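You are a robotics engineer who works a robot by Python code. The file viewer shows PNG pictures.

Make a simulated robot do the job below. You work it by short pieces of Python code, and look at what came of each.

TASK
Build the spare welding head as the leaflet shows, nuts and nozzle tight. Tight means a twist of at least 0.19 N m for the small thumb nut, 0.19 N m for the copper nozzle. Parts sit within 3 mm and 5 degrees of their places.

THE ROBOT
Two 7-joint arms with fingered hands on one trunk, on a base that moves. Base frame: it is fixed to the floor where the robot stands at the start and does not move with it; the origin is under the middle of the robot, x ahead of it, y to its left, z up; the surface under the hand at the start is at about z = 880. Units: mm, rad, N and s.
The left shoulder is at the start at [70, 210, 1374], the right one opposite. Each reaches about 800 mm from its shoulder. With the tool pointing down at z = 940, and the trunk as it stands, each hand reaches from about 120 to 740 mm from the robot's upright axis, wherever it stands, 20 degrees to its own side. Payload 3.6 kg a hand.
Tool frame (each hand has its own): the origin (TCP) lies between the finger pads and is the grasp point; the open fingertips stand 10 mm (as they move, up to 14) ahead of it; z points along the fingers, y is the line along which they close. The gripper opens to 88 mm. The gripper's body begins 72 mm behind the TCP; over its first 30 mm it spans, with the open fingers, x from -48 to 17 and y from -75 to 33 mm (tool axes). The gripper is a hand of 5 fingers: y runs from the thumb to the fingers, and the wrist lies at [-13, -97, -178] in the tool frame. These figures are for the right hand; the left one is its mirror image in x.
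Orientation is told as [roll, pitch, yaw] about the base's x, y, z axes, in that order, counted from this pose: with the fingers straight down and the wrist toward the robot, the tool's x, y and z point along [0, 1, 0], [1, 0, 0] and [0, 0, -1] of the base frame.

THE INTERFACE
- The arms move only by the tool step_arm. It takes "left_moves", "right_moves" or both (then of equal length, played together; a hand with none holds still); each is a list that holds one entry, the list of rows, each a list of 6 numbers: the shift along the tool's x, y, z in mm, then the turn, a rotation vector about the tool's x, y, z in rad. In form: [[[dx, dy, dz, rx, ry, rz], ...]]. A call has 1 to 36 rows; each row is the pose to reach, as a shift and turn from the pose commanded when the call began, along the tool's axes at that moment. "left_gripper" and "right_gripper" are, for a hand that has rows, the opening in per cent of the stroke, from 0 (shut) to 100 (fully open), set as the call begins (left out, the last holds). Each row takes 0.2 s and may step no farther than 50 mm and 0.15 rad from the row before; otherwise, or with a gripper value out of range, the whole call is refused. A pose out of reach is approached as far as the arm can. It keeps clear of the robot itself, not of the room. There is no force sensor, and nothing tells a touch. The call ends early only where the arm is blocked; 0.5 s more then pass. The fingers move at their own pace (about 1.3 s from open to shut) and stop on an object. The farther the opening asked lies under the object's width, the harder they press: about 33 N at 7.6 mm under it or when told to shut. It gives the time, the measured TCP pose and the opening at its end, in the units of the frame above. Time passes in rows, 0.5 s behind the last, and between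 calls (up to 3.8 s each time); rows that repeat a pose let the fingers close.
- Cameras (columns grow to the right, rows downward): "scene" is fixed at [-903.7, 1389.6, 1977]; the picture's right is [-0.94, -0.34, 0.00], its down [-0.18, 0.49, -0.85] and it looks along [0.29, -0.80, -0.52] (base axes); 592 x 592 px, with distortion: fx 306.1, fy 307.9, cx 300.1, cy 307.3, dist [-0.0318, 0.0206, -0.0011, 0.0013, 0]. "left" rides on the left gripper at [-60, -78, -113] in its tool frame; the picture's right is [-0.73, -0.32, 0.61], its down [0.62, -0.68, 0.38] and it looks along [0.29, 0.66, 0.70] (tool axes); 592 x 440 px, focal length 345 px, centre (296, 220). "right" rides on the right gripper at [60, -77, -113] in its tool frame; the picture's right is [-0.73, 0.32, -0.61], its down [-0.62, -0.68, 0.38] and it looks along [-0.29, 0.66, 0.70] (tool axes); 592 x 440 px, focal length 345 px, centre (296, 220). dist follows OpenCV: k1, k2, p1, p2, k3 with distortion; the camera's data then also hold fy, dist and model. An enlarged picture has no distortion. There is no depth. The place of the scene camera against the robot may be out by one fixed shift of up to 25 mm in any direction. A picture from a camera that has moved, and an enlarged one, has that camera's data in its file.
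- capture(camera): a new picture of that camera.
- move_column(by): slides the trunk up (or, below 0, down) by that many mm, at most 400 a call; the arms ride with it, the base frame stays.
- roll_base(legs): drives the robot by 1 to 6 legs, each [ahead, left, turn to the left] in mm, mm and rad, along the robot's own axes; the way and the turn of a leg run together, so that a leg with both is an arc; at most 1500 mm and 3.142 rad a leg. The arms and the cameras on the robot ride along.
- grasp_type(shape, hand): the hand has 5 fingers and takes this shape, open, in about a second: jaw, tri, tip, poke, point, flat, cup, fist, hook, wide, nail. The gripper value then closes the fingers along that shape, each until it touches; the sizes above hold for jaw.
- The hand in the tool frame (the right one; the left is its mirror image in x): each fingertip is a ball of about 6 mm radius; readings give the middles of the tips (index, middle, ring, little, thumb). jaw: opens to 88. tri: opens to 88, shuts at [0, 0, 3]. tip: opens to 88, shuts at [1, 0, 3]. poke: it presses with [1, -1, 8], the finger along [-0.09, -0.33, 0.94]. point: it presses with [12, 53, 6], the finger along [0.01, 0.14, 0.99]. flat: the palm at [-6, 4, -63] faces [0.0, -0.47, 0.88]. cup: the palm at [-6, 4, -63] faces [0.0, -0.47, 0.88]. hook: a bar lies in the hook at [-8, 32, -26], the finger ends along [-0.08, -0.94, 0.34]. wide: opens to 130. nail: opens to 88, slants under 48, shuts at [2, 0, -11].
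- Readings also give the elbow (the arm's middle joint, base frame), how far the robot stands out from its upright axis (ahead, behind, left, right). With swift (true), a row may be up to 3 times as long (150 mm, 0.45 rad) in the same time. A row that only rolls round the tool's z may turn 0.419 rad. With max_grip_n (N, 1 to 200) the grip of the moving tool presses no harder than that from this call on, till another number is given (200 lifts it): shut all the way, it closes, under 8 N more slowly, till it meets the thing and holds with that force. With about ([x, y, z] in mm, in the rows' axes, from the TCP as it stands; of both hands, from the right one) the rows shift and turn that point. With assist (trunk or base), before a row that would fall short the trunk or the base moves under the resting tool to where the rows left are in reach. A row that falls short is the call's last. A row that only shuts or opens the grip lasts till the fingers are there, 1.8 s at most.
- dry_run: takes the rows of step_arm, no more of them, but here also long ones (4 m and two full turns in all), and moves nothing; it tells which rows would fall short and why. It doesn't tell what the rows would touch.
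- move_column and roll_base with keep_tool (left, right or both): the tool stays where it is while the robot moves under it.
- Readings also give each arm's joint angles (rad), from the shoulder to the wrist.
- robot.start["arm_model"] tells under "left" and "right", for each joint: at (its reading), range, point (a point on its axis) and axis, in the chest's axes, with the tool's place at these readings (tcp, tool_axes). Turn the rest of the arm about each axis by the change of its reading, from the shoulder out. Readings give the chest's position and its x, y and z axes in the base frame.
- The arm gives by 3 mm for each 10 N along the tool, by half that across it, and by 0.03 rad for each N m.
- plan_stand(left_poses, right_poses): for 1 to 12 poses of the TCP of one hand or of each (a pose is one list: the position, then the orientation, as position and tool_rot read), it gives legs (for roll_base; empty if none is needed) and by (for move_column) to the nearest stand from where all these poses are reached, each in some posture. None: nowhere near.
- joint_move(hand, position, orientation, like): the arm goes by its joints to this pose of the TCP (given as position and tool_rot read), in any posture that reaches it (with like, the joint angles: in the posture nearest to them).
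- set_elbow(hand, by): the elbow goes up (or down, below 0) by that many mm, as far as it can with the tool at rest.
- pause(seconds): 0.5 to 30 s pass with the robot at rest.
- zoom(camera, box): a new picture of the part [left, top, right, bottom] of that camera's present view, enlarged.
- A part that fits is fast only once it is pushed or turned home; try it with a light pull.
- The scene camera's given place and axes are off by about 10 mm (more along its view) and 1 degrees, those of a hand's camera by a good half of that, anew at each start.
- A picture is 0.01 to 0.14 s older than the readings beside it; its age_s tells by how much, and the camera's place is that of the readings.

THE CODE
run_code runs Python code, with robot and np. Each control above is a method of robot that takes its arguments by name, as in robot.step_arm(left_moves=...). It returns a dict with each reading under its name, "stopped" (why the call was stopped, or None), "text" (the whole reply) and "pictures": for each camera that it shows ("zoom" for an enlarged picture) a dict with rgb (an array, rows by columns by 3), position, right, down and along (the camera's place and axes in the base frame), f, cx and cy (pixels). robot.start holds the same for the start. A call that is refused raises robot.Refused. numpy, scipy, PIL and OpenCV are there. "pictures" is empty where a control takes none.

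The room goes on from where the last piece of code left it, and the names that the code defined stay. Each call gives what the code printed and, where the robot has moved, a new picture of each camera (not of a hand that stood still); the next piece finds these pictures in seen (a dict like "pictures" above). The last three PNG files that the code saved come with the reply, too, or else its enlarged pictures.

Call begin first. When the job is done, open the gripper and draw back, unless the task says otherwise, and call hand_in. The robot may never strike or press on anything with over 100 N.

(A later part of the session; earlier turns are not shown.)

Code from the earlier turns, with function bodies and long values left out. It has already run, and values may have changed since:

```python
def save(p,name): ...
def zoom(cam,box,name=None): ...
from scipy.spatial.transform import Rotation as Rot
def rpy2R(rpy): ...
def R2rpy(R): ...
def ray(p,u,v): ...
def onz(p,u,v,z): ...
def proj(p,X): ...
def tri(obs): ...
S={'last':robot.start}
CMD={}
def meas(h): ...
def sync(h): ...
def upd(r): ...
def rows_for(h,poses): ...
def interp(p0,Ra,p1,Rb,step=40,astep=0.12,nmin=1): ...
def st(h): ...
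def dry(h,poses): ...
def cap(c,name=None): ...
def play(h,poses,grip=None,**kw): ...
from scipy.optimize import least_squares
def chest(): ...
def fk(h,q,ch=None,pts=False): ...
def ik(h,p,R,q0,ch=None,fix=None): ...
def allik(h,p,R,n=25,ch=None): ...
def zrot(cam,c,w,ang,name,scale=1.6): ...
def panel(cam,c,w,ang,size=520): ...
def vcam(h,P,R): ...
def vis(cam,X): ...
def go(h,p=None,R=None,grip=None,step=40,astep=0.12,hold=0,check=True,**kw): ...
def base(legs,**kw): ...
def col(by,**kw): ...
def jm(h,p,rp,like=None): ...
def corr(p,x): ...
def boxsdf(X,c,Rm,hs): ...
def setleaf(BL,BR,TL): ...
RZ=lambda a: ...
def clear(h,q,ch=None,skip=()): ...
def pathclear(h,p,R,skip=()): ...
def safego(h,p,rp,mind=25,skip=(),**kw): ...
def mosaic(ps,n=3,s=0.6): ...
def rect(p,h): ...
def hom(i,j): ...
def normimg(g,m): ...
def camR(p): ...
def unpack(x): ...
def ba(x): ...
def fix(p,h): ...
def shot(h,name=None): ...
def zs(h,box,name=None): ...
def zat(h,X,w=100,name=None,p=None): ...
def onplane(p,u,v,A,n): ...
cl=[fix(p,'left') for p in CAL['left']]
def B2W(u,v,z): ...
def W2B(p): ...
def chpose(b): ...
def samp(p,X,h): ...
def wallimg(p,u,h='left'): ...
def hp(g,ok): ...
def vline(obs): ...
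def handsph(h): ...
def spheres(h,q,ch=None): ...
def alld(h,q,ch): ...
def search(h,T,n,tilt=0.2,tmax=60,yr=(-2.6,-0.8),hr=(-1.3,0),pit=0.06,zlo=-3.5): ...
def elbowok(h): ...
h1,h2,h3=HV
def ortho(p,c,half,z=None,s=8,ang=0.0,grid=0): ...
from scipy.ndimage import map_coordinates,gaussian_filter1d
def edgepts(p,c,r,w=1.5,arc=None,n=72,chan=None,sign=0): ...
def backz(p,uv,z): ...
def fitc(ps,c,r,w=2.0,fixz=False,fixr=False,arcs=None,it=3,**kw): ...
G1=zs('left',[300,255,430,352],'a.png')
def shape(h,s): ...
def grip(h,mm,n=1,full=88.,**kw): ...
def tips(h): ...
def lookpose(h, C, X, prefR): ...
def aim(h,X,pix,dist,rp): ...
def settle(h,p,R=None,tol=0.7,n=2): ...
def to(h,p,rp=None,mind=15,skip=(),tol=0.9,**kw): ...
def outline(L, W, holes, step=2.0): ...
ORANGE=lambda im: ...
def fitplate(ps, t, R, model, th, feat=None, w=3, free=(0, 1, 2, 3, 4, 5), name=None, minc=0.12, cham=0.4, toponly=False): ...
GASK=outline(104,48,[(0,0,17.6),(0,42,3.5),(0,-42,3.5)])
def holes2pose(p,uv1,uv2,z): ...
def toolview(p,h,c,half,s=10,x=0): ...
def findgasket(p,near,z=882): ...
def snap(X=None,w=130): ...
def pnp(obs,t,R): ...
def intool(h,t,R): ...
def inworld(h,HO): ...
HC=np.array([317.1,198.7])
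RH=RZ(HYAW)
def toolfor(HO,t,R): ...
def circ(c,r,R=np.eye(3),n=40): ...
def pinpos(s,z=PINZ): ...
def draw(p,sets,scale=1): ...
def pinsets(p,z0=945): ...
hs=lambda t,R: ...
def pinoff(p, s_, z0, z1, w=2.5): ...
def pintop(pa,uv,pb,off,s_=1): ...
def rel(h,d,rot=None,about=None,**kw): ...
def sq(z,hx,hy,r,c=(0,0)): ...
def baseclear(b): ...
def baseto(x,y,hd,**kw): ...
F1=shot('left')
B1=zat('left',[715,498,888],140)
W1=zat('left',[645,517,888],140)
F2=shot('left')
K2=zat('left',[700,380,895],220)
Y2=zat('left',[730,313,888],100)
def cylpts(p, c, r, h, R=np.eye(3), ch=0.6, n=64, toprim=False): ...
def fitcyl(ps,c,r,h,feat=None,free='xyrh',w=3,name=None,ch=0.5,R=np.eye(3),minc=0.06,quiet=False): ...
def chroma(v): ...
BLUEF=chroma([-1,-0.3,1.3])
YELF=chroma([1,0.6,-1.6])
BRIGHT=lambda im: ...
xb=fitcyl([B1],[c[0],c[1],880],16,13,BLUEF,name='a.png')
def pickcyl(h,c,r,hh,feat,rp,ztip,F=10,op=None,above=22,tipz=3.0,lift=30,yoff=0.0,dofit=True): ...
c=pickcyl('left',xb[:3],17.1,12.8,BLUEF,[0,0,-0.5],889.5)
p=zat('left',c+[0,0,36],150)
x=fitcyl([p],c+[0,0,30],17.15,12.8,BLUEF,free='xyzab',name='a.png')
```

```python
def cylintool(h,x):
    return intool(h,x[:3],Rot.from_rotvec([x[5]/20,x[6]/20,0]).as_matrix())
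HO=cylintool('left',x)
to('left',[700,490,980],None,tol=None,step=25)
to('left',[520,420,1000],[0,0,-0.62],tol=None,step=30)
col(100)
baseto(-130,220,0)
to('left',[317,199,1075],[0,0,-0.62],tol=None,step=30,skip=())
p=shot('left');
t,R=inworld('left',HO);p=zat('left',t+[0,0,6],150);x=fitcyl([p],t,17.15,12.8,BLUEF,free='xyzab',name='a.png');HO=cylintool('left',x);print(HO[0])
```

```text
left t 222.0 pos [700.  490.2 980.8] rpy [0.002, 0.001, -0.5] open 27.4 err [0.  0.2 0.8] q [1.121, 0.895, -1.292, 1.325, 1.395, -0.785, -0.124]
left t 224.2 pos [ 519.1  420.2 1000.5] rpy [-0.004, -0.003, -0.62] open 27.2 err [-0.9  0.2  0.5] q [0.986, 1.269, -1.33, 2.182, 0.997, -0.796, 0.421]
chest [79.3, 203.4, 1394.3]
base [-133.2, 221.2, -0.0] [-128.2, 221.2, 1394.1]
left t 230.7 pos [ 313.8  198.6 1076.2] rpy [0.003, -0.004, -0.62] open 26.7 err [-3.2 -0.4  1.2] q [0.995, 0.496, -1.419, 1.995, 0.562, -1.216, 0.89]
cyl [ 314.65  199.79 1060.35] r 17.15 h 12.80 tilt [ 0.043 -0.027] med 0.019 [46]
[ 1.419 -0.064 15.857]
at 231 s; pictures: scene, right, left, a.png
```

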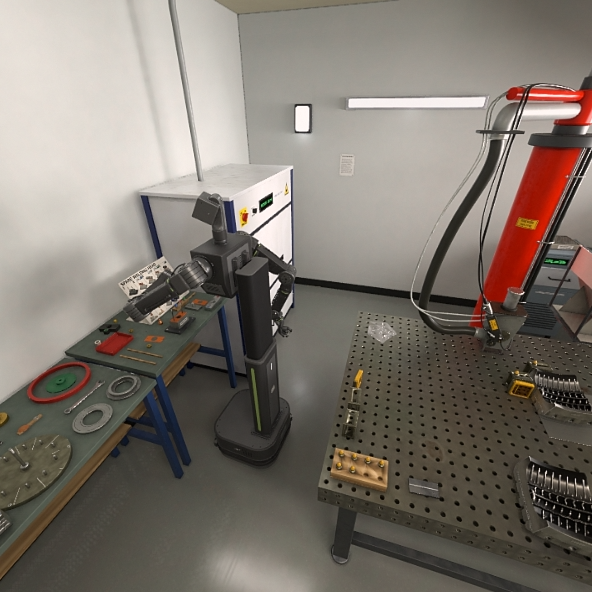

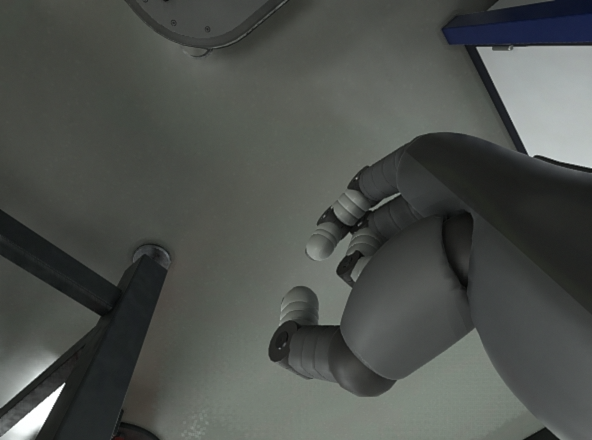

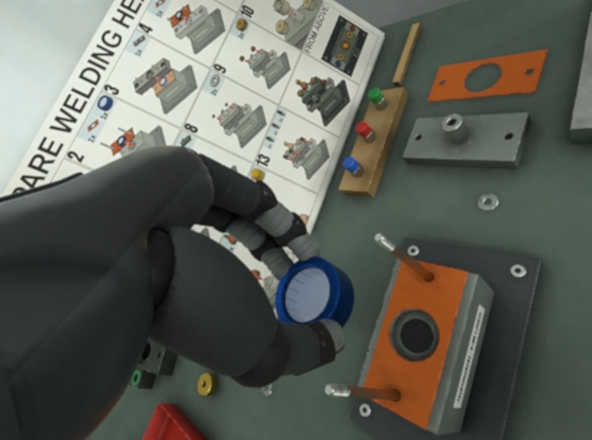

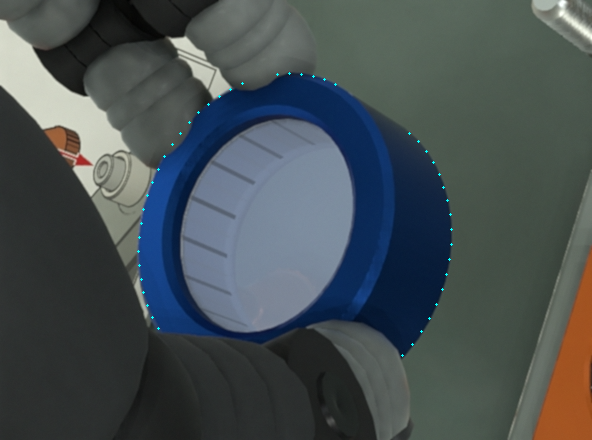

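```python
Pt,Rt=toolfor(HO,[*HC,954],np.eye(3));print(R2rpy(Rt))
Rt=rpy2R(np.r_[R2rpy(Rt)[:2]*0.6,-0.62]);Pt=np.r_[HC,954]-Rt@HO[0]
to('left',Pt+[0,0,85],Rt,mind=None)
to('left',Pt,Rt,mind=None,step=12,tol=None)
def lenslook(h,zg,feat):
    global HO
    t,R=inworld(h,HO);p=zat(h,t+[0,0,0],260)
    x=fitcyl([p],t,17.15,12.8,feat,free='xyzab',name='a.png');HO=cylintool(h,x)
    tg,Rg=fitplate([p],[*HC,zg],RH,GASK,2,ORANGE,w=2.5,free=(0,1,2,5),name='b.png')
    print('lens-gasket',x[:3]-tg,'in tool',HO[0]);return x,tg
x,tg=lenslook('left',945.2,BLUEF)
```

```text
[-0.048 -0.007 -0.62 ]
left t 232.6 pos [ 317.   198.1 1054.8] rpy [-0.033, -0.009, -0.62] open 26.6 err [ 0.458  0.183 -0.091] q [0.953, 0.504, -1.421, 1.946, 0.548, -1.136, 0.876]
left t 234.7 pos [315.9 198.  969.8] rpy [-0.033, -0.009, -0.62] open 26.5 err [-0.642  0.083 -0.091] q [0.81, 0.463, -1.468, 1.754, 0.4, -0.953, 0.864]
cyl [315.14 199.21 954.7 ] r 17.15 h 12.80 tilt [ 0.033 -0.044] med 0.057 [42]
fit [316.51 198.09 944.63] rot [0.   0.   0.08] med 0.046 [96]
lens-gasket [-1.365  1.12  10.075] in tool [ 1.039 -1.454 15.058]
at 235 s; pictures: scene, left, a.png, b.png
```

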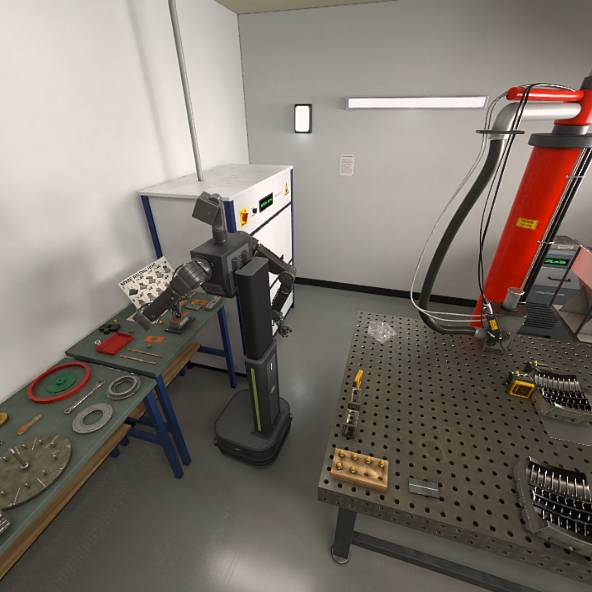

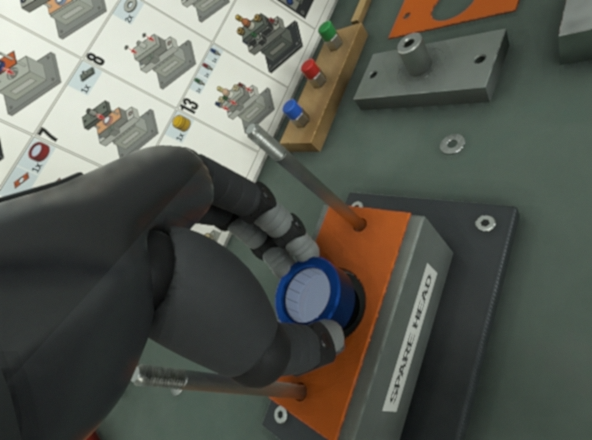

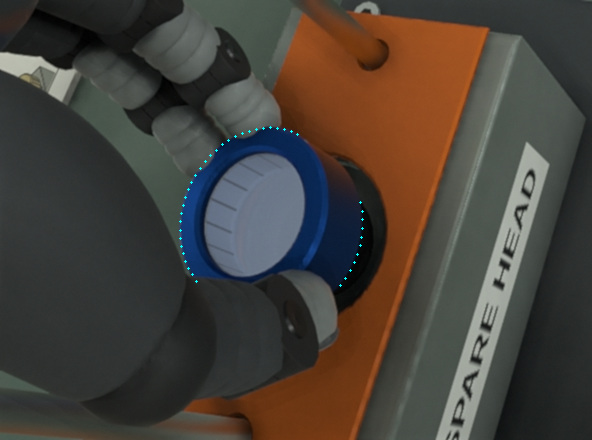

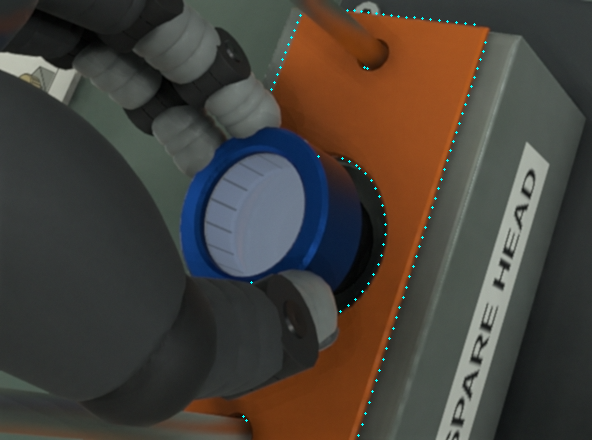

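```python
rel('left',[0.9,-0.7,-8],step=3);st('left')
x,tg=lenslook('left',945.2,BLUEF)
p=zat('left',[*HC,948],130,'c.png')
```

```text
left t 235.7 pos [318.7 195.9 961.2] rpy [-0.033, -0.009, -0.62] open 26.5 err [ 1.258 -1.317 -0.691] q [0.824, 0.454, -1.497, 1.728, 0.393, -0.929, 0.883]
cyl [312.84 197.42 952.95] r 17.15 h 12.80 tilt [-0.023 -0.175] med 0.067 [46]
fit [317.01 197.59 944.94] rot [0.    0.    0.081] med 0.045 [83]
lens-gasket [-4.173 -0.177  8.011] in tool [-1.9   -5.727  8.267]
at 236 s; pictures: scene, left, a.png, b.png, c.png
```

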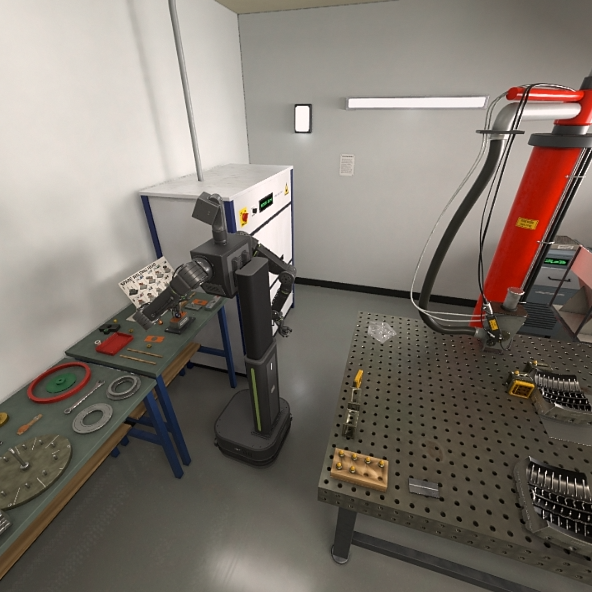

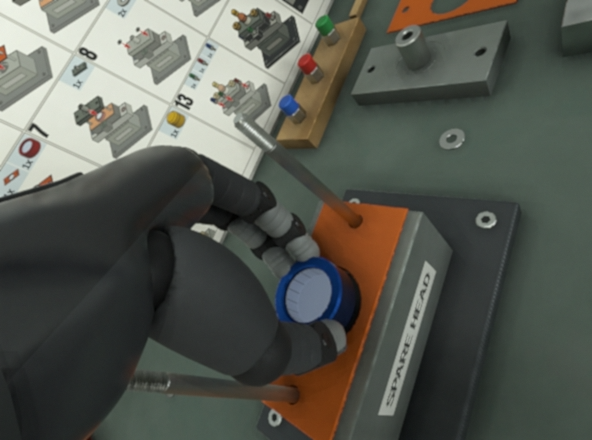

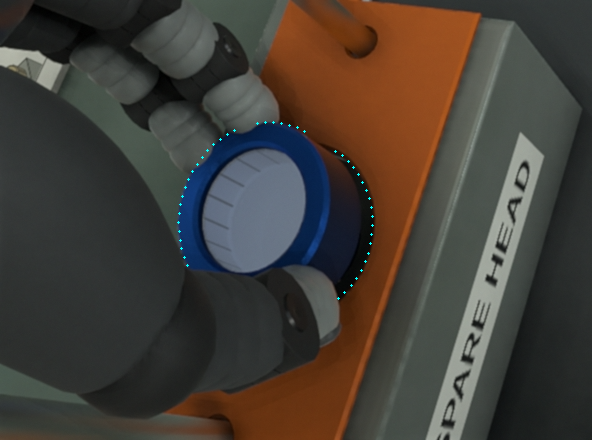

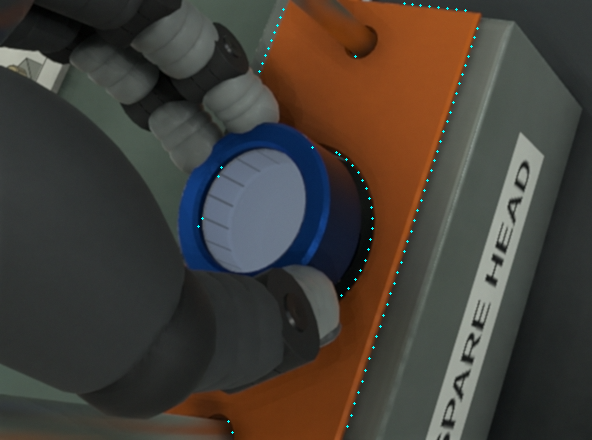

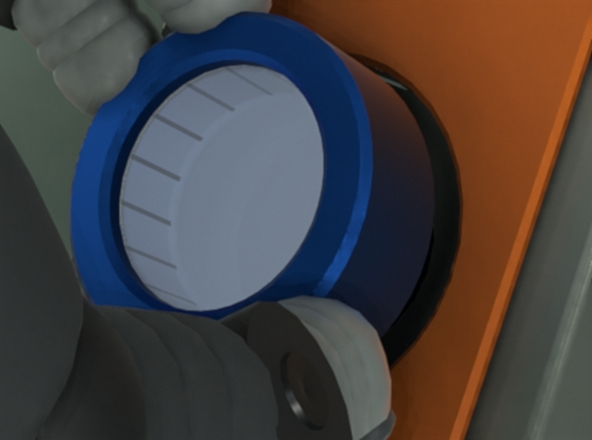

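```python
HO=(np.array([1.25,-0.5,15.6]),HO[1])
def reloff(h,zg,w=260):
    t,R=inworld(h,HO);p=zat(h,t,w)
    tg,Rg=fitplate([p],[*HC,zg],RH,GASK,2,ORANGE,w=2.5,free=(0,1,2,5))
    print('off',(t-tg).round(2));return t-tg
def servo(h,fn,tol=0.4,n=5,gain=0.8):
    for i in range(n):
        d=fn()
        if np.linalg.norm(d[:2])<tol: break
        rel(h,[-gain*d[0],-gain*d[1],0],hold=1)
    else: d=fn()
    return d
d=servo('left',lambda:reloff('left',945))
p=zat('left',[*HC,948],130,'a.png')
rel('left',[0,0,-3.5],step=1.5);st('left');reloff('left',945)
p=zat('left',[*HC,948],130,'b.png')
```

```text
fit [317.03 197.56 944.9 ] rot [0.    0.    0.081] med 0.038 [89]
off [ 1.8  -0.86  0.66]
fit [318.02 198.65 944.26] rot [0.    0.    0.082] med 0.039 [85]
off [-1.98 -1.14  2.21]
fit [318.72 198.63 944.03] rot [0.    0.    0.081] med 0.043 [88]
off [-0.89  0.08  2.13]
fit [318.65 198.6  943.83] rot [0.    0.    0.081] med 0.035 [85]
off [-0.12  0.41  2.83]
fit [318.59 198.52 943.98] rot [0.    0.    0.081] med 0.039 [89]
off [-0.05  0.49  2.78]
fit [317.16 198.01 944.76] rot [0.   0.   0.08] med 0.041 [83]
off [1.87 0.6  1.5 ]
left t 239.0 pos [318.3 197.9 958.7] rpy [-0.033, -0.009, -0.62] open 26.5 err [-0.136 -0.136  0.309] q [0.819, 0.454, -1.497, 1.714, 0.393, -0.915, 0.878]
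fit [318.08 198.14 944.46] rot [0.    0.    0.082] med 0.039 [82]
off [ 0.35  0.56 -1.4 ]
at 239 s; pictures: scene, left, a.png, b.png
```

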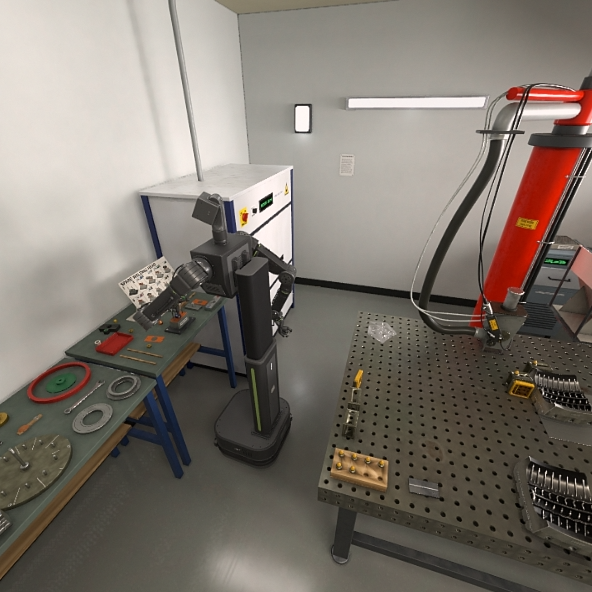

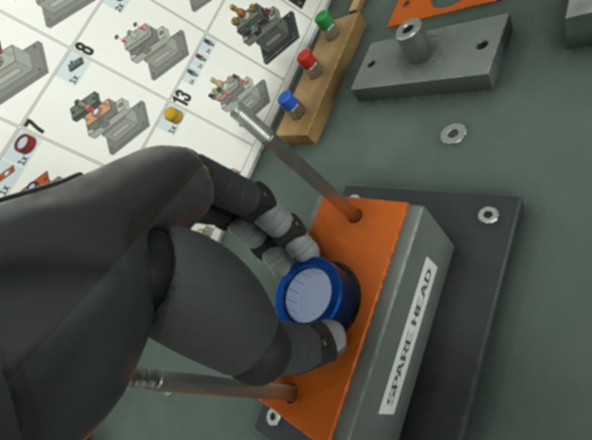

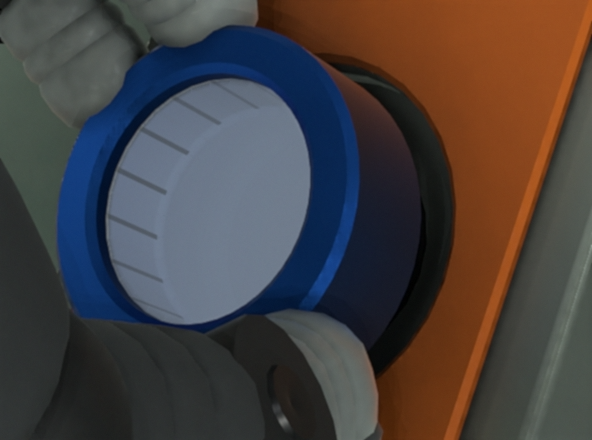

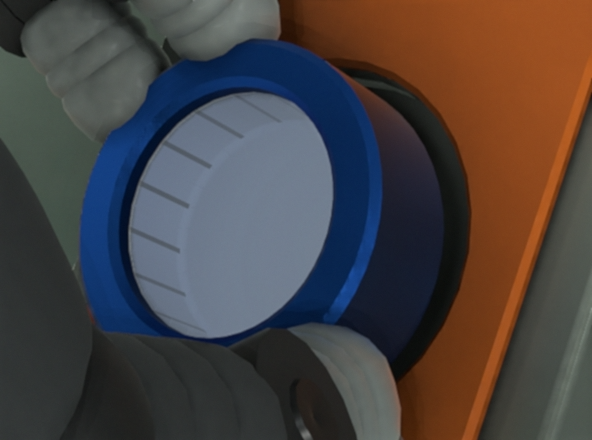

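```python
t,R=inworld('left',HO);p2=zat('left',t,260)
tg,Rg=fitplate([p2],[*HC,945],RH,GASK,2,ORANGE,w=2.5,free=(0,1,2,5))
im=draw(p,[(circ(t,17.15,R,90),(255,255,0)),(circ(t+R@[0,0,12.8],17.15,R,90),(255,255,0)),(circ(tg,17.6,n=90),(0,255,255))],1.6);save(im,'a.png')
x=fitcyl([p],t,17.15,12.8,None,free='xyz',w=1.2,R=R,name='b.png');print(t,p['position'])
```

```text
fit [318.09 198.17 944.41] rot [0.    0.    0.082] med 0.049 [84]
cyl [319.68 197.69 941.33] r 17.15 h 12.80 tilt [0. 0.] med 0.185 [47]
[318.434 198.707 943.063] [ 224.764  197.798 1077.404]
at 239 s; pictures: a.png, b.png
```

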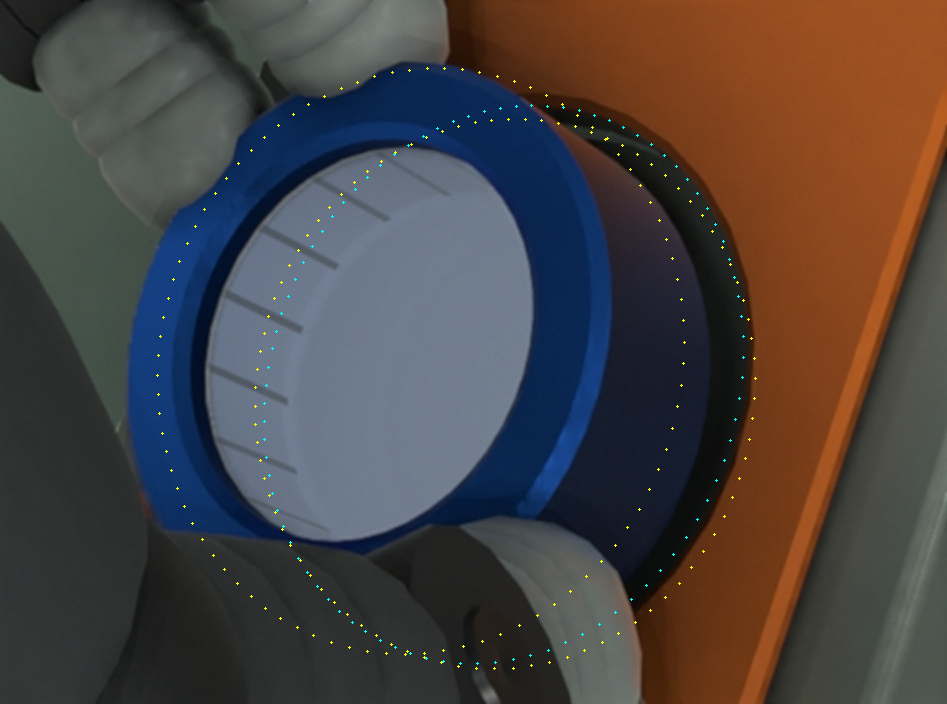

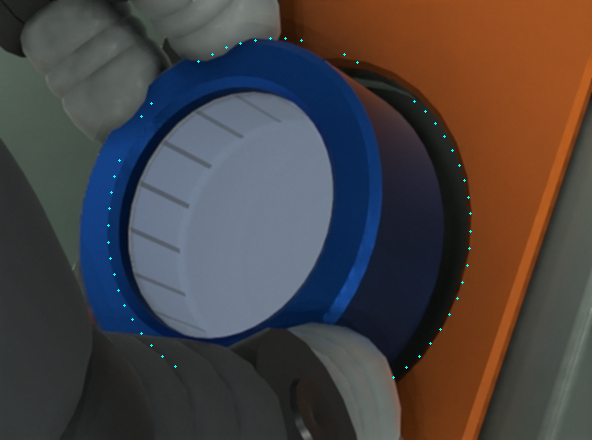

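```python
for q_ in [p,p2,F1,F2,B1,K2,h3,G1]+cl[:4]:
    print(q_['R'].T@(q_['position']-q_['tcp']),Rot.from_matrix(q_['R'].T@camR(q_)).as_rotvec(),q_.get('age_s'))
r=robot.capture(camera='left');print(r['text'],r.keys())
```

```text
[ -58.34   -74.996 -117.522] [-0.689 -0.796 -2.377] 0.046
[ -58.34   -74.996 -117.522] [-0.689 -0.796 -2.377] 0.046
[ -56.728  -75.6   -117.121] [-0.691 -0.795 -2.373] 0.024
[ -58.132  -75.773 -117.367] [-0.688 -0.797 -2.374] 0.027
[ -56.728  -75.6   -117.121] [-0.691 -0.795 -2.373] 0.024
[ -58.132  -75.773 -117.367] [-0.688 -0.797 -2.374] 0.027
[ -59.524  -76.696 -115.356] [-0.691 -0.798 -2.376] 0.031
[ -59.524  -76.696 -115.356] [-0.691 -0.798 -2.376] 0.031
[ -57.544  -75.313 -116.961] [-0.687 -0.796 -2.375] 0.053
[ -58.397  -75.931 -117.284] [-0.685 -0.796 -2.374] 0.032
[ -59.089  -77.501 -117.555] [-0.69  -0.798 -2.375] 0.037
[ -58.386  -75.384 -115.713] [-0.688 -0.795 -2.376] 0.024
taken dict_keys(['stopped', 'text', 'taken', 'pictures'])
at 239 s; pictures: none, as the robot has not moved
```

```python
def incam(p,t,R): M=camR(p); return M.T@(t-p['position']),M.T@R
def fromcam(p,HC_): M=camR(p); return p['position']+M@HC_[0],M@HC_[1]
Rl=Rot.from_rotvec([0.02,-0.02,0]).as_matrix()
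o,d=ray(p,228,216);ctop=o+d*((955.5-o[2])/d[2])
BL2=lambda im:(im[...,2]-im[...,1])/(im.sum(-1)+25)
x=fitcyl([p],ctop-[0,0,12.8],17.15,12.8,BL2,free='xyzab',w=1.5,name='a.png',minc=0.03)
print(x[:3]-tg)
x2=fitcyl([p2],x[:3],17.15,12.8,BL2,free='xyzab',w=1.2,minc=0.03)
```

```text
cyl [319.   199.73 945.1 ] r 17.15 h 12.80 tilt [ 0.042 -0.051] med 0.024 [42]
[0.911 1.563 0.683]
cyl [319.28 199.88 944.72] r 17.15 h 12.80 tilt [ 0.06  -0.061] med 0.057 [43]
at 239 s; pictures: a.png
```

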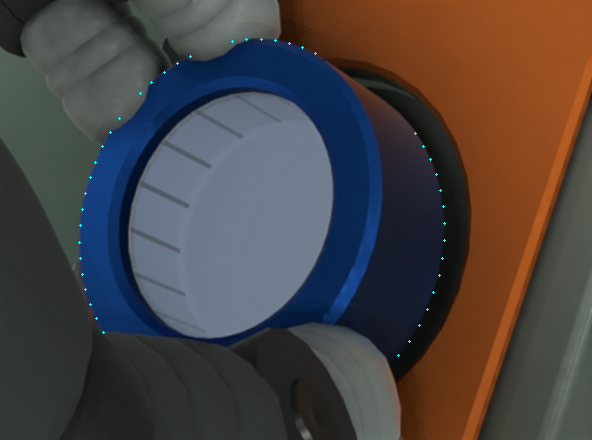

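```python
HCm=incam(p,x[:3],Rot.from_rotvec([x[5]/20,x[6]/20,0]).as_matrix())
def reloff(h,zg,w=260):
    p=zat(h,[*HC,zg+3],w);t,R=fromcam(p,HCm)
    tg,Rg=fitplate([p],[*HC,zg],RH,GASK,2,ORANGE,w=2.5,free=(0,1,2,5))
    print('off',(t-tg).round(2));return t-tg
def hop(h,d,up=6,rot=None,about=None):
    p,R=CMD[h];d=np.array(d,float);R2=R
    if rot is not None:
        D=Rot.from_rotvec(rot).as_matrix();R2=D@R
        if about is not None: d=d+(D-np.eye(3))@(p-np.array(about))
    top=p+d*[1,1,0]+[0,0,up+max(0,d[2])]
    ps=[(p+[0,0,up],R),(top,R2),(top,R2)]+interp(top,R2,p+d,R2,2.0)+[(p+d,R2)]
    return play(h,ps)
def servo(h,fn,zt,tol=0.45,n=5,gain=0.9):
    for i in range(n):
        d=fn()
        if np.linalg.norm(d[:2])<tol: return d
        hop(h,[-gain*d[0],-gain*d[1],zt-d[2]])
    return fn()
d=servo('left',lambda:reloff('left',945),1.8)
p=zat('left',[*HC,948],130,'a.png')
```

```text
fit [318.08 198.13 944.46] rot [0.    0.    0.082] med 0.039 [83]
off [0.93 1.6  0.64]
fit [317.44 198.48 943.14] rot [0.    0.    0.079] med 0.042 [80]
off [-0.12 -0.22  1.9 ]
at 241 s; pictures: scene, a.png
```

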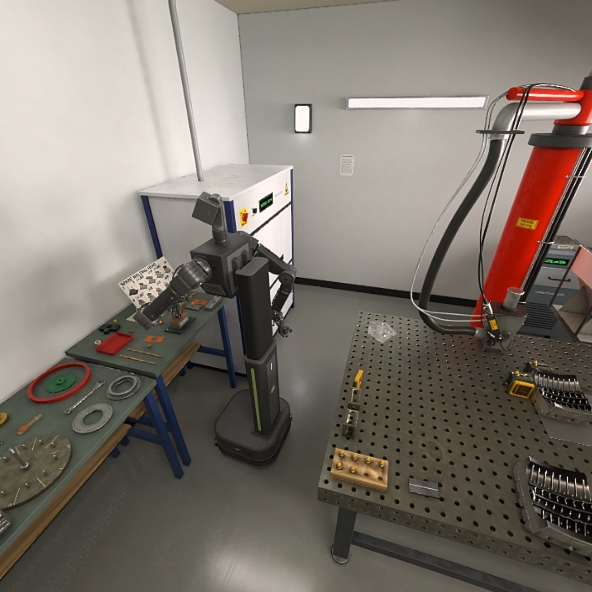

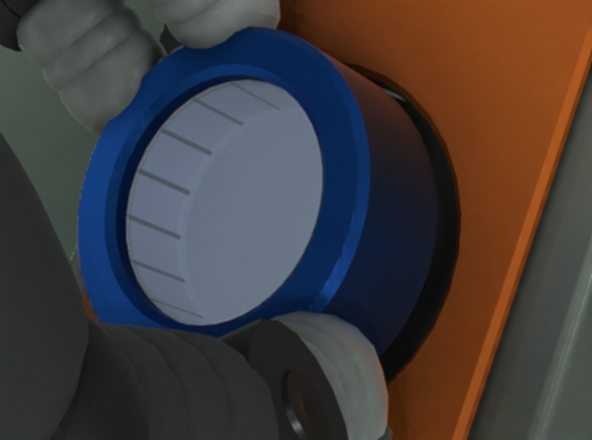

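```python
rel('left',[0,0,-4],step=1.5);st('left');d=reloff('left',945)
rel('left',[0,0,-3],step=1.5);st('left');d=reloff('left',945)
p=zat('left',[*HC,948],130,'a.png')
```

```text
left t 241.7 pos [317.9 196.2 955.6] rpy [-0.033, -0.009, -0.62] open 26.6 err [ 0.298 -0.395  0.048] q [0.812, 0.447, -1.496, 1.705, 0.384, -0.915, 0.878]
fit [317.41 197.66 944.91] rot [0.    0.    0.079] med 0.026 [74]
off [ 0.14 -0.55 -1.87]
left t 242.4 pos [317.8 196.8 953.8] rpy [-0.033, -0.01, -0.62] open 26.5 err [0.198 0.205 1.248] q [0.806, 0.445, -1.496, 1.7, 0.38, -0.908, 0.878]
fit [317.64 198.06 944.6 ] rot [0.    0.    0.079] med 0.042 [75]
off [-0.23  0.07 -4.25]
at 243 s; pictures: scene, left, a.png
```

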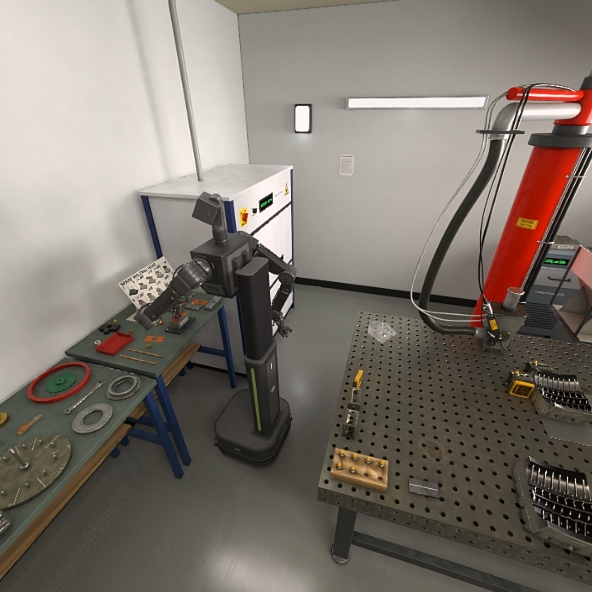

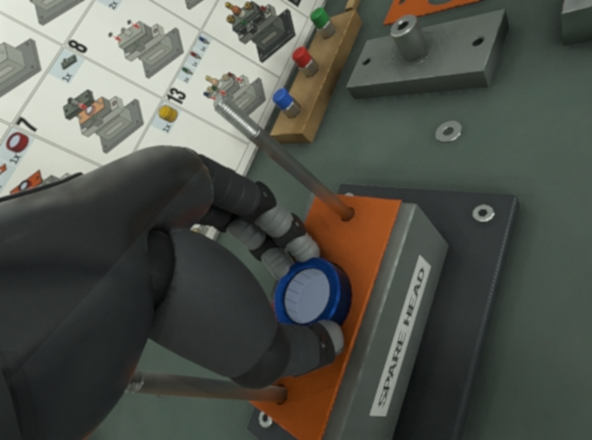

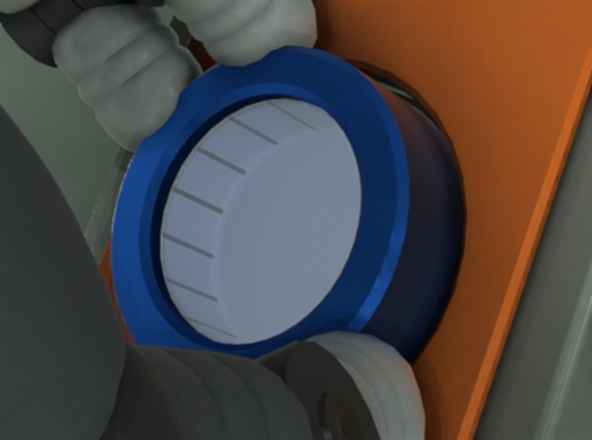

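```python
grip('left',42,n=4,max_grip_n=200)
rel('left',[0,0,25],step=8)
def lenscheck(h,zg,feat):
    p=zat(h,[*HC,zg+3],220,'a.png')
    tg,Rg=fitplate([p],[*HC,zg],RH,GASK,2,ORANGE,w=2.5,free=(0,1,2,5))
    q=zat(h,[*HC,zg+3],130)
    c,med,n=fitc([q],tg+[0,0,7],12,w=2.5,fixz=True);print('glass',c,med,n,'rel',c[:3]-tg)
    save(np.hstack([p['rgb'],draw(q,[(circ(tg+[0,0,6.8],16.6,n=60),(255,255,0))])]),'a.png')
rel('left',[0,0,75],step=20);st('left')
lenscheck('left',945,BL2)
```

```text
left t 247.6 pos [ 319.8  197.  1052.7] rpy [-0.033, -0.009, -0.62] open 42.7 err [2.198 0.405 0.148] q [0.955, 0.499, -1.428, 1.936, 0.548, -1.129, 0.878]
fit [317.03 198.32 945.8 ] rot [0.    0.    0.079] med 0.052 [163]
glass [316.821 198.056 952.8    11.753] 0.083 [72] rel [-0.207 -0.266  7.   ]
at 248 s; pictures: scene, left, a.png
```

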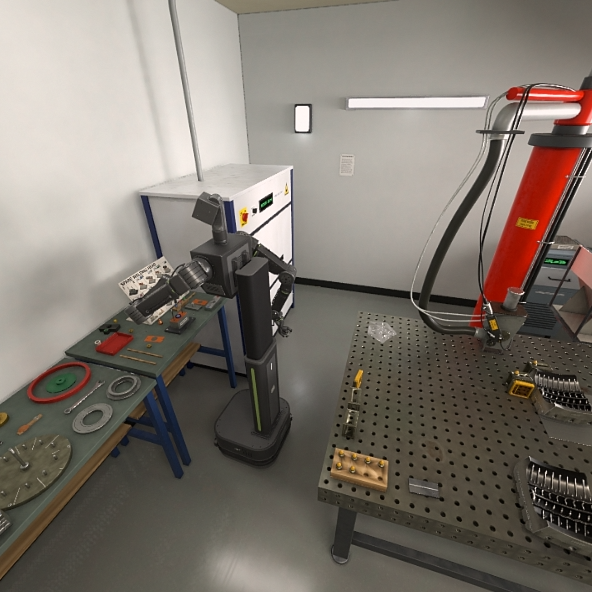

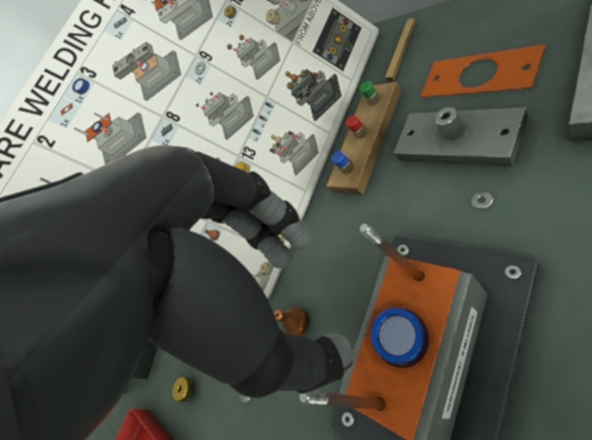

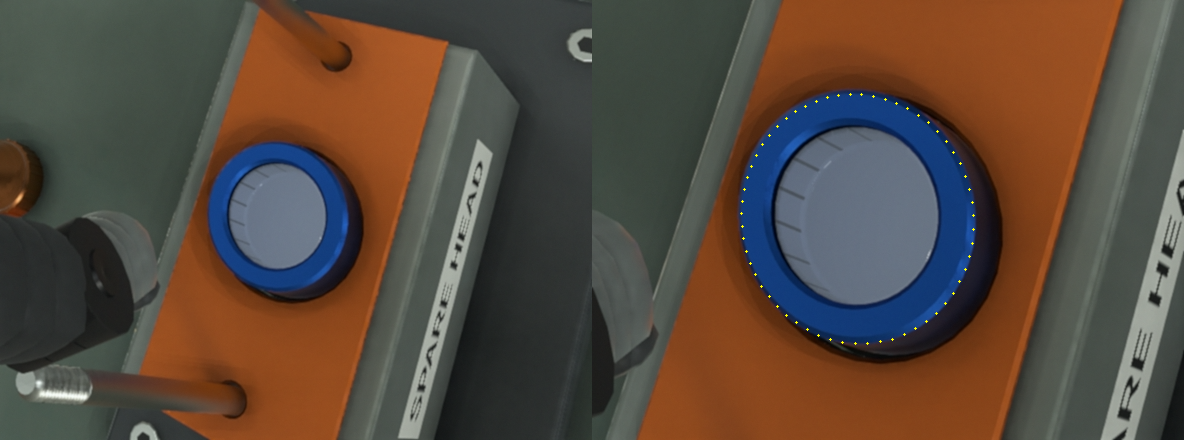

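```python
to('left',[320,230,1080],[0,0,-0.3],tol=None,mind=10)
baseto(-190,220,0);baseto(-190,-10,0)
shape('left','jaw')
to('left',[290,-20,1000],[0,0,-0.1],tol=None)
A1=shot('left');LP1=zat('left',[265,-100,900],300,'a.png')
```

```text
left t 248.8 pos [ 321.4  230.  1079.7] rpy [-0.007, -0.003, -0.301] open 42.7 err [ 1.4  0.  -0.3] q [1.018, 0.529, -1.447, 2.047, 0.473, -1.382, 1.211]
base [-189.3, 217.1, 0.002] [-187.3, 218.1, 1396.3]
base [-190.0, -8.4, 0.002] [-189.0, -9.7, 1395.3]
left t 255.3 pos [ 291.3  -18.9 1000.6] rpy [-0.002, 0.0, -0.104] open 85.8 err [1.3 1.1 0.6] q [0.995, 0.365, -1.602, 1.74, 0.349, -1.312, 1.45]
at 255 s; pictures: scene, right, left, a.png
```

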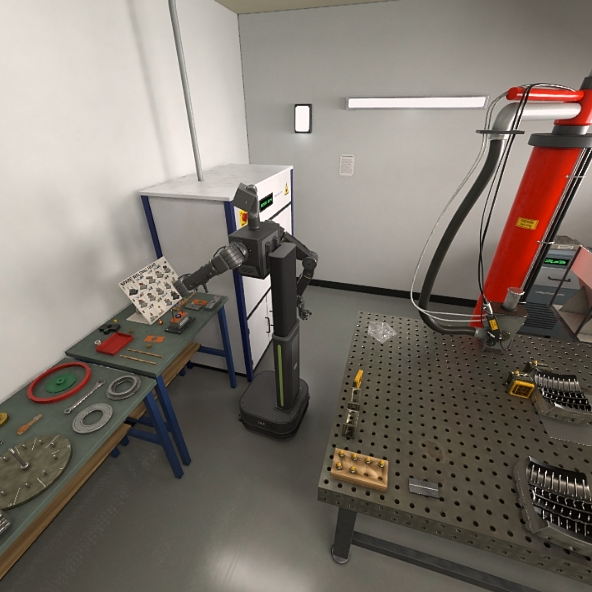

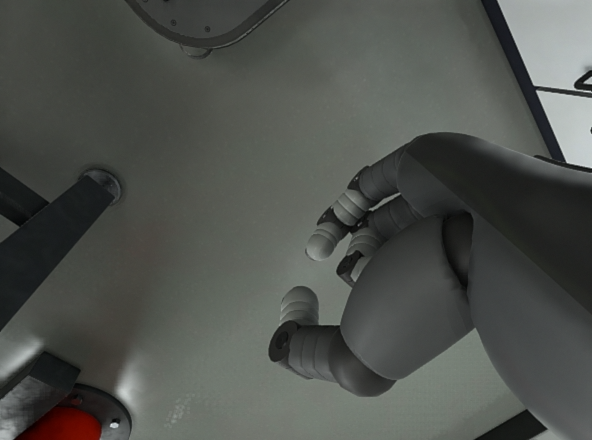

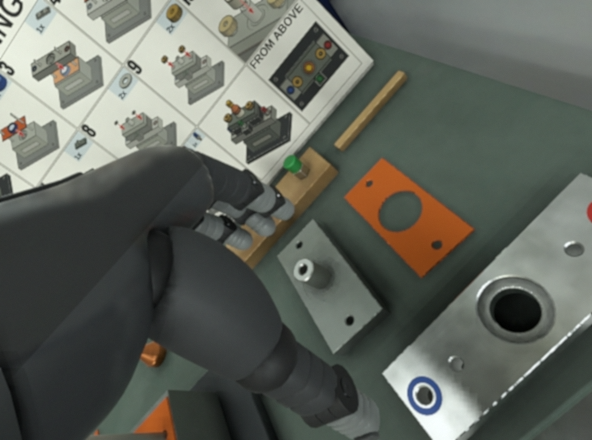

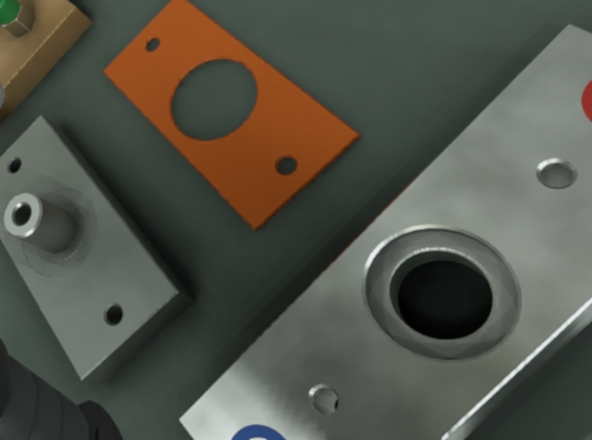

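```python
GK3=zat('left',[370,-85,882],200);LD1=zat('left',[370,-8,900],200)
to('left',[245,-75,955],[0,0,0.0],tol=None)
A2=shot('left');LP2=zs('left',[260,150,592,400],'a.png')
print(S['last']['left_elbow'])
```

```text
left t 256.4 pos [246.6 -74.  955. ] rpy [0.002, -0.001, 0.002] open 85.8 err [1.6 1.  0. ] q [0.913, 0.159, -1.707, 1.602, 0.246, -1.415, 1.67]
[124.2, 221.6, 1205.8]
at 256 s; pictures: scene, left, a.png
```

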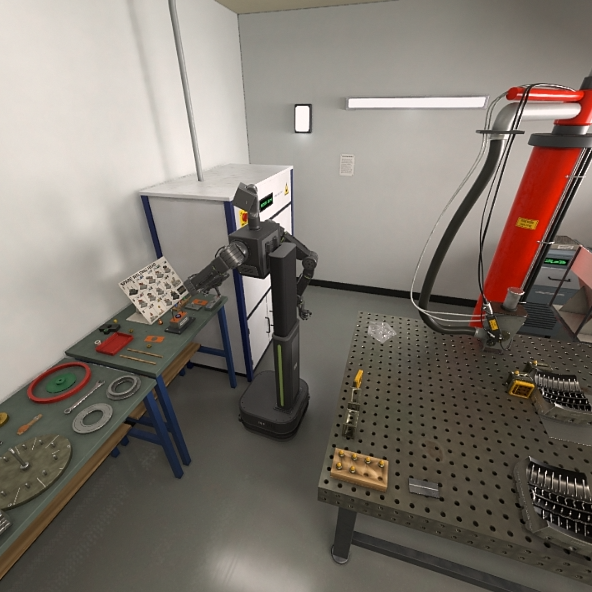

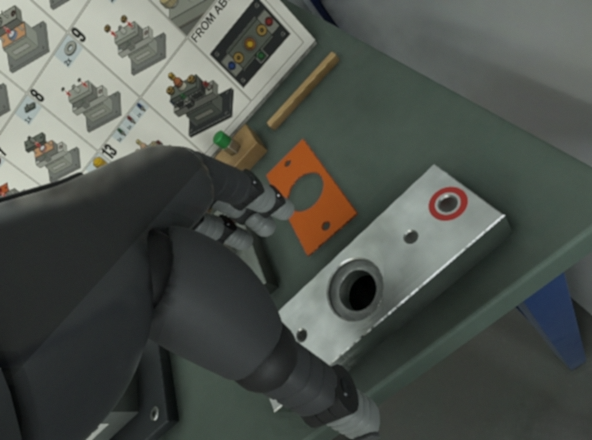

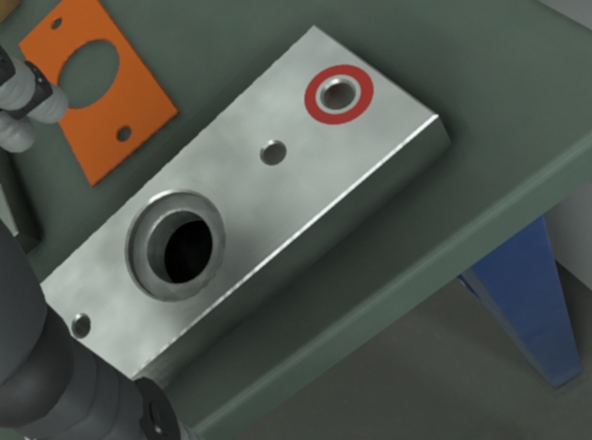

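```python
hR=tri([(LP1,556,173),(LP2,273,152)]);hL=tri([(LP1,324,399),(LP2,81,325)]);cc=tri([(LP1,442,292),(LP2,175,244)]);cr_=tri([(LP1,570,24),(LP2,314,26)])
print(hR,hL,cc,cr_)
for z in (902,903,904,905):
    t,R=holes2pose(LP2,(81,325),(273,152),z)
t,R=holes2pose(LP2,(81,325),(273,152),904);print(t,Rot.from_matrix(R).as_euler('xyz'))
ang=Rot.from_matrix(R).as_euler('xyz')[2]
save(np.vstack([ortho(LP2,t,(35,95),s=6,ang=ang,grid=10),ortho(A1,t,(35,95),s=6,ang=ang,grid=10)]),'a.png')
print(R.T@(onz(LP2,314,26,904)-t),R.T@(onz(LP2,438,116,904)-t),R.T@(onz(LP2,339,94,904)-t),R.T@(onz(LP2,451,141,880)-t))
```

```text
(array([ 265.42 , -117.87 ,  904.639]), array([0.24, 0.24])) (array([256.299, -34.099, 904.23 ]), array([0.32, 0.32])) (array([259.554, -76.705, 905.018]), array([0.18, 0.18])) (array([ 292.04 , -151.306,  905.495]), array([0.32, 0.32]))
holes [257.156 -32.631 902.   ] [ 266.7   -117.489  902.   ] 85.39335071504034
holes [256.648 -33.215 903.   ] [ 266.136 -117.577  903.   ] 84.89310333427152
holes [256.141 -33.8   904.   ] [ 265.573 -117.664  904.   ] 84.39285595350272
holes [255.633 -34.385 905.   ] [ 265.009 -117.752  905.   ] 83.89260857273393
holes [256.141 -33.8   904.   ] [ 265.573 -117.664  904.   ] 84.39285595350272
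[260.857 -75.732 904.   ] [0.    0.    0.112]
[ 23.339 -78.606   0.   ] [-24.485 -79.024   0.   ] [ -0.357 -67.459   0.   ] [-22.426 -80.238 -24.   ]
at 256 s; pictures: a.png
```

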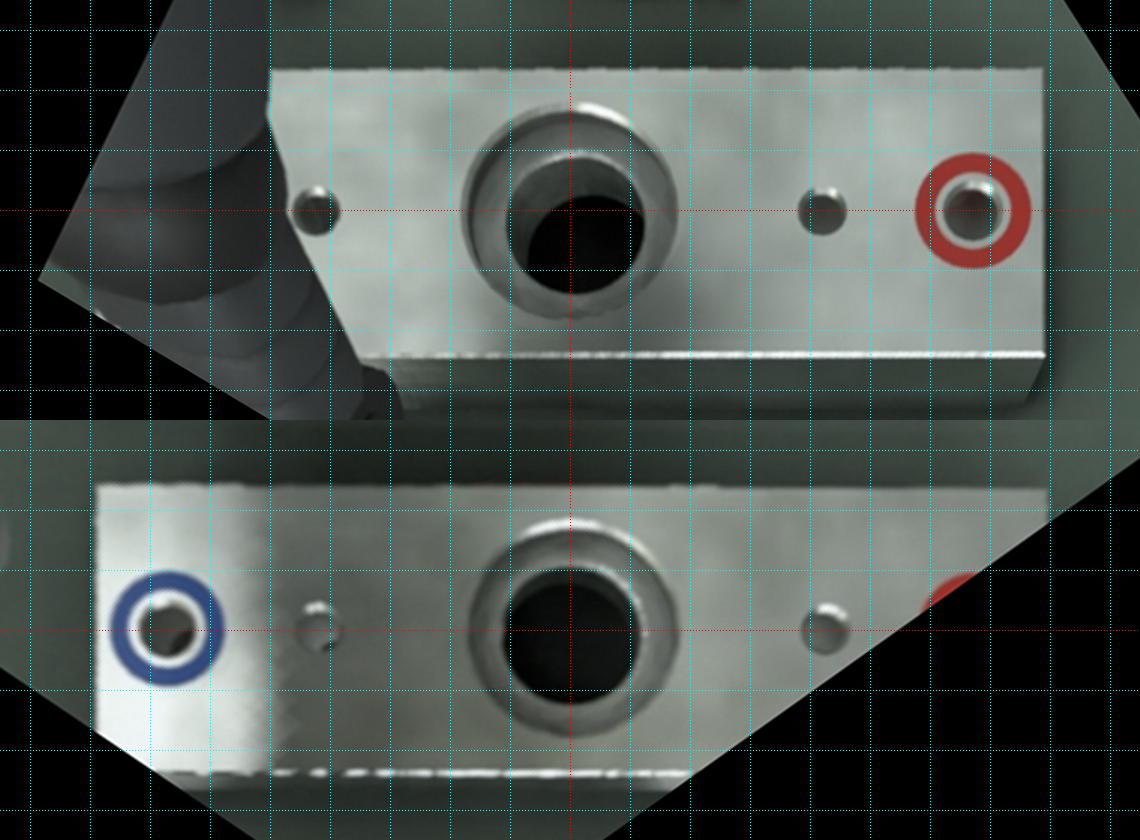

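```python
def outline2(L,W,th,circles,step=2.5):
    # returns 2d points, normals, and a flag: 1 = silhouette wall of height th, 0 = lies on the top face
    P,N=outline(L,W,[],step);F=[1]*len(P);P=list(P);N=list(N)
    for (cx,cy,r) in circles:
        for t in np.linspace(0,2*np.pi,max(16,int(2*np.pi*r/step*1.3)),endpoint=False):
            P.append((cx+r*np.cos(t),cy+r*np.sin(t)));N.append((np.cos(t),np.sin(t)))
    return np.array(P),np.array(N)
LONG=outline2(158,48,24,[(0,67,9.6),(0,-67,9.6),(0,0,18.15),(0,42,4.1),(0,-42,4.1)])
def fittop(ps,t,R,model,**kw): return fitplate(ps,t,R,model,0,None,toponly=True,cham=0.0,**kw)
t,R=fittop([LP2],t,R,LONG,w=1.5,name='a.png');t,R=fittop([LP2,LP1,A1],t,R,LONG,w=1.5,free=(0,1,2,5))
LPt,LPR=t,R
rel('left',[0,60,15]);baseto(-190,-70,0)
yaw=Rot.from_matrix(R).as_euler('xyz')[2]
to('left',[t[0],t[1],930],[0,0,yaw],mind=None,grip=68/0.88,tol=None)
p=zs('left',[260,100,592,350]);t2,R2=fittop([p],t,R,LONG,w=2.5,free=(0,1,5),name='b.png')
```

```text
fit [259.89 -75.88 904.62] rot [ 0.    -0.007  0.113] med 0.088 [232]
fit [260.63 -75.77 904.04] rot [ 0.    -0.007  0.108] med 0.238 [229, 174, 228]
base [-191.6, -73.4, -0.002] [-189.4, -68.1, 1396.2]
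left t 260.2 pos [260.3 -76.1 929. ] rpy [0.004, -0.001, 0.106] open 66.0 err [-0.325 -0.331 -1.   ] q [0.895, 0.281, -1.724, 1.604, 0.22, -1.361, 1.744]
fit [260.63 -75.88 904.04] rot [ 0.    -0.007  0.113] med 0.142 [181]
at 260 s; pictures: scene, right, left, a.png, b.png
```

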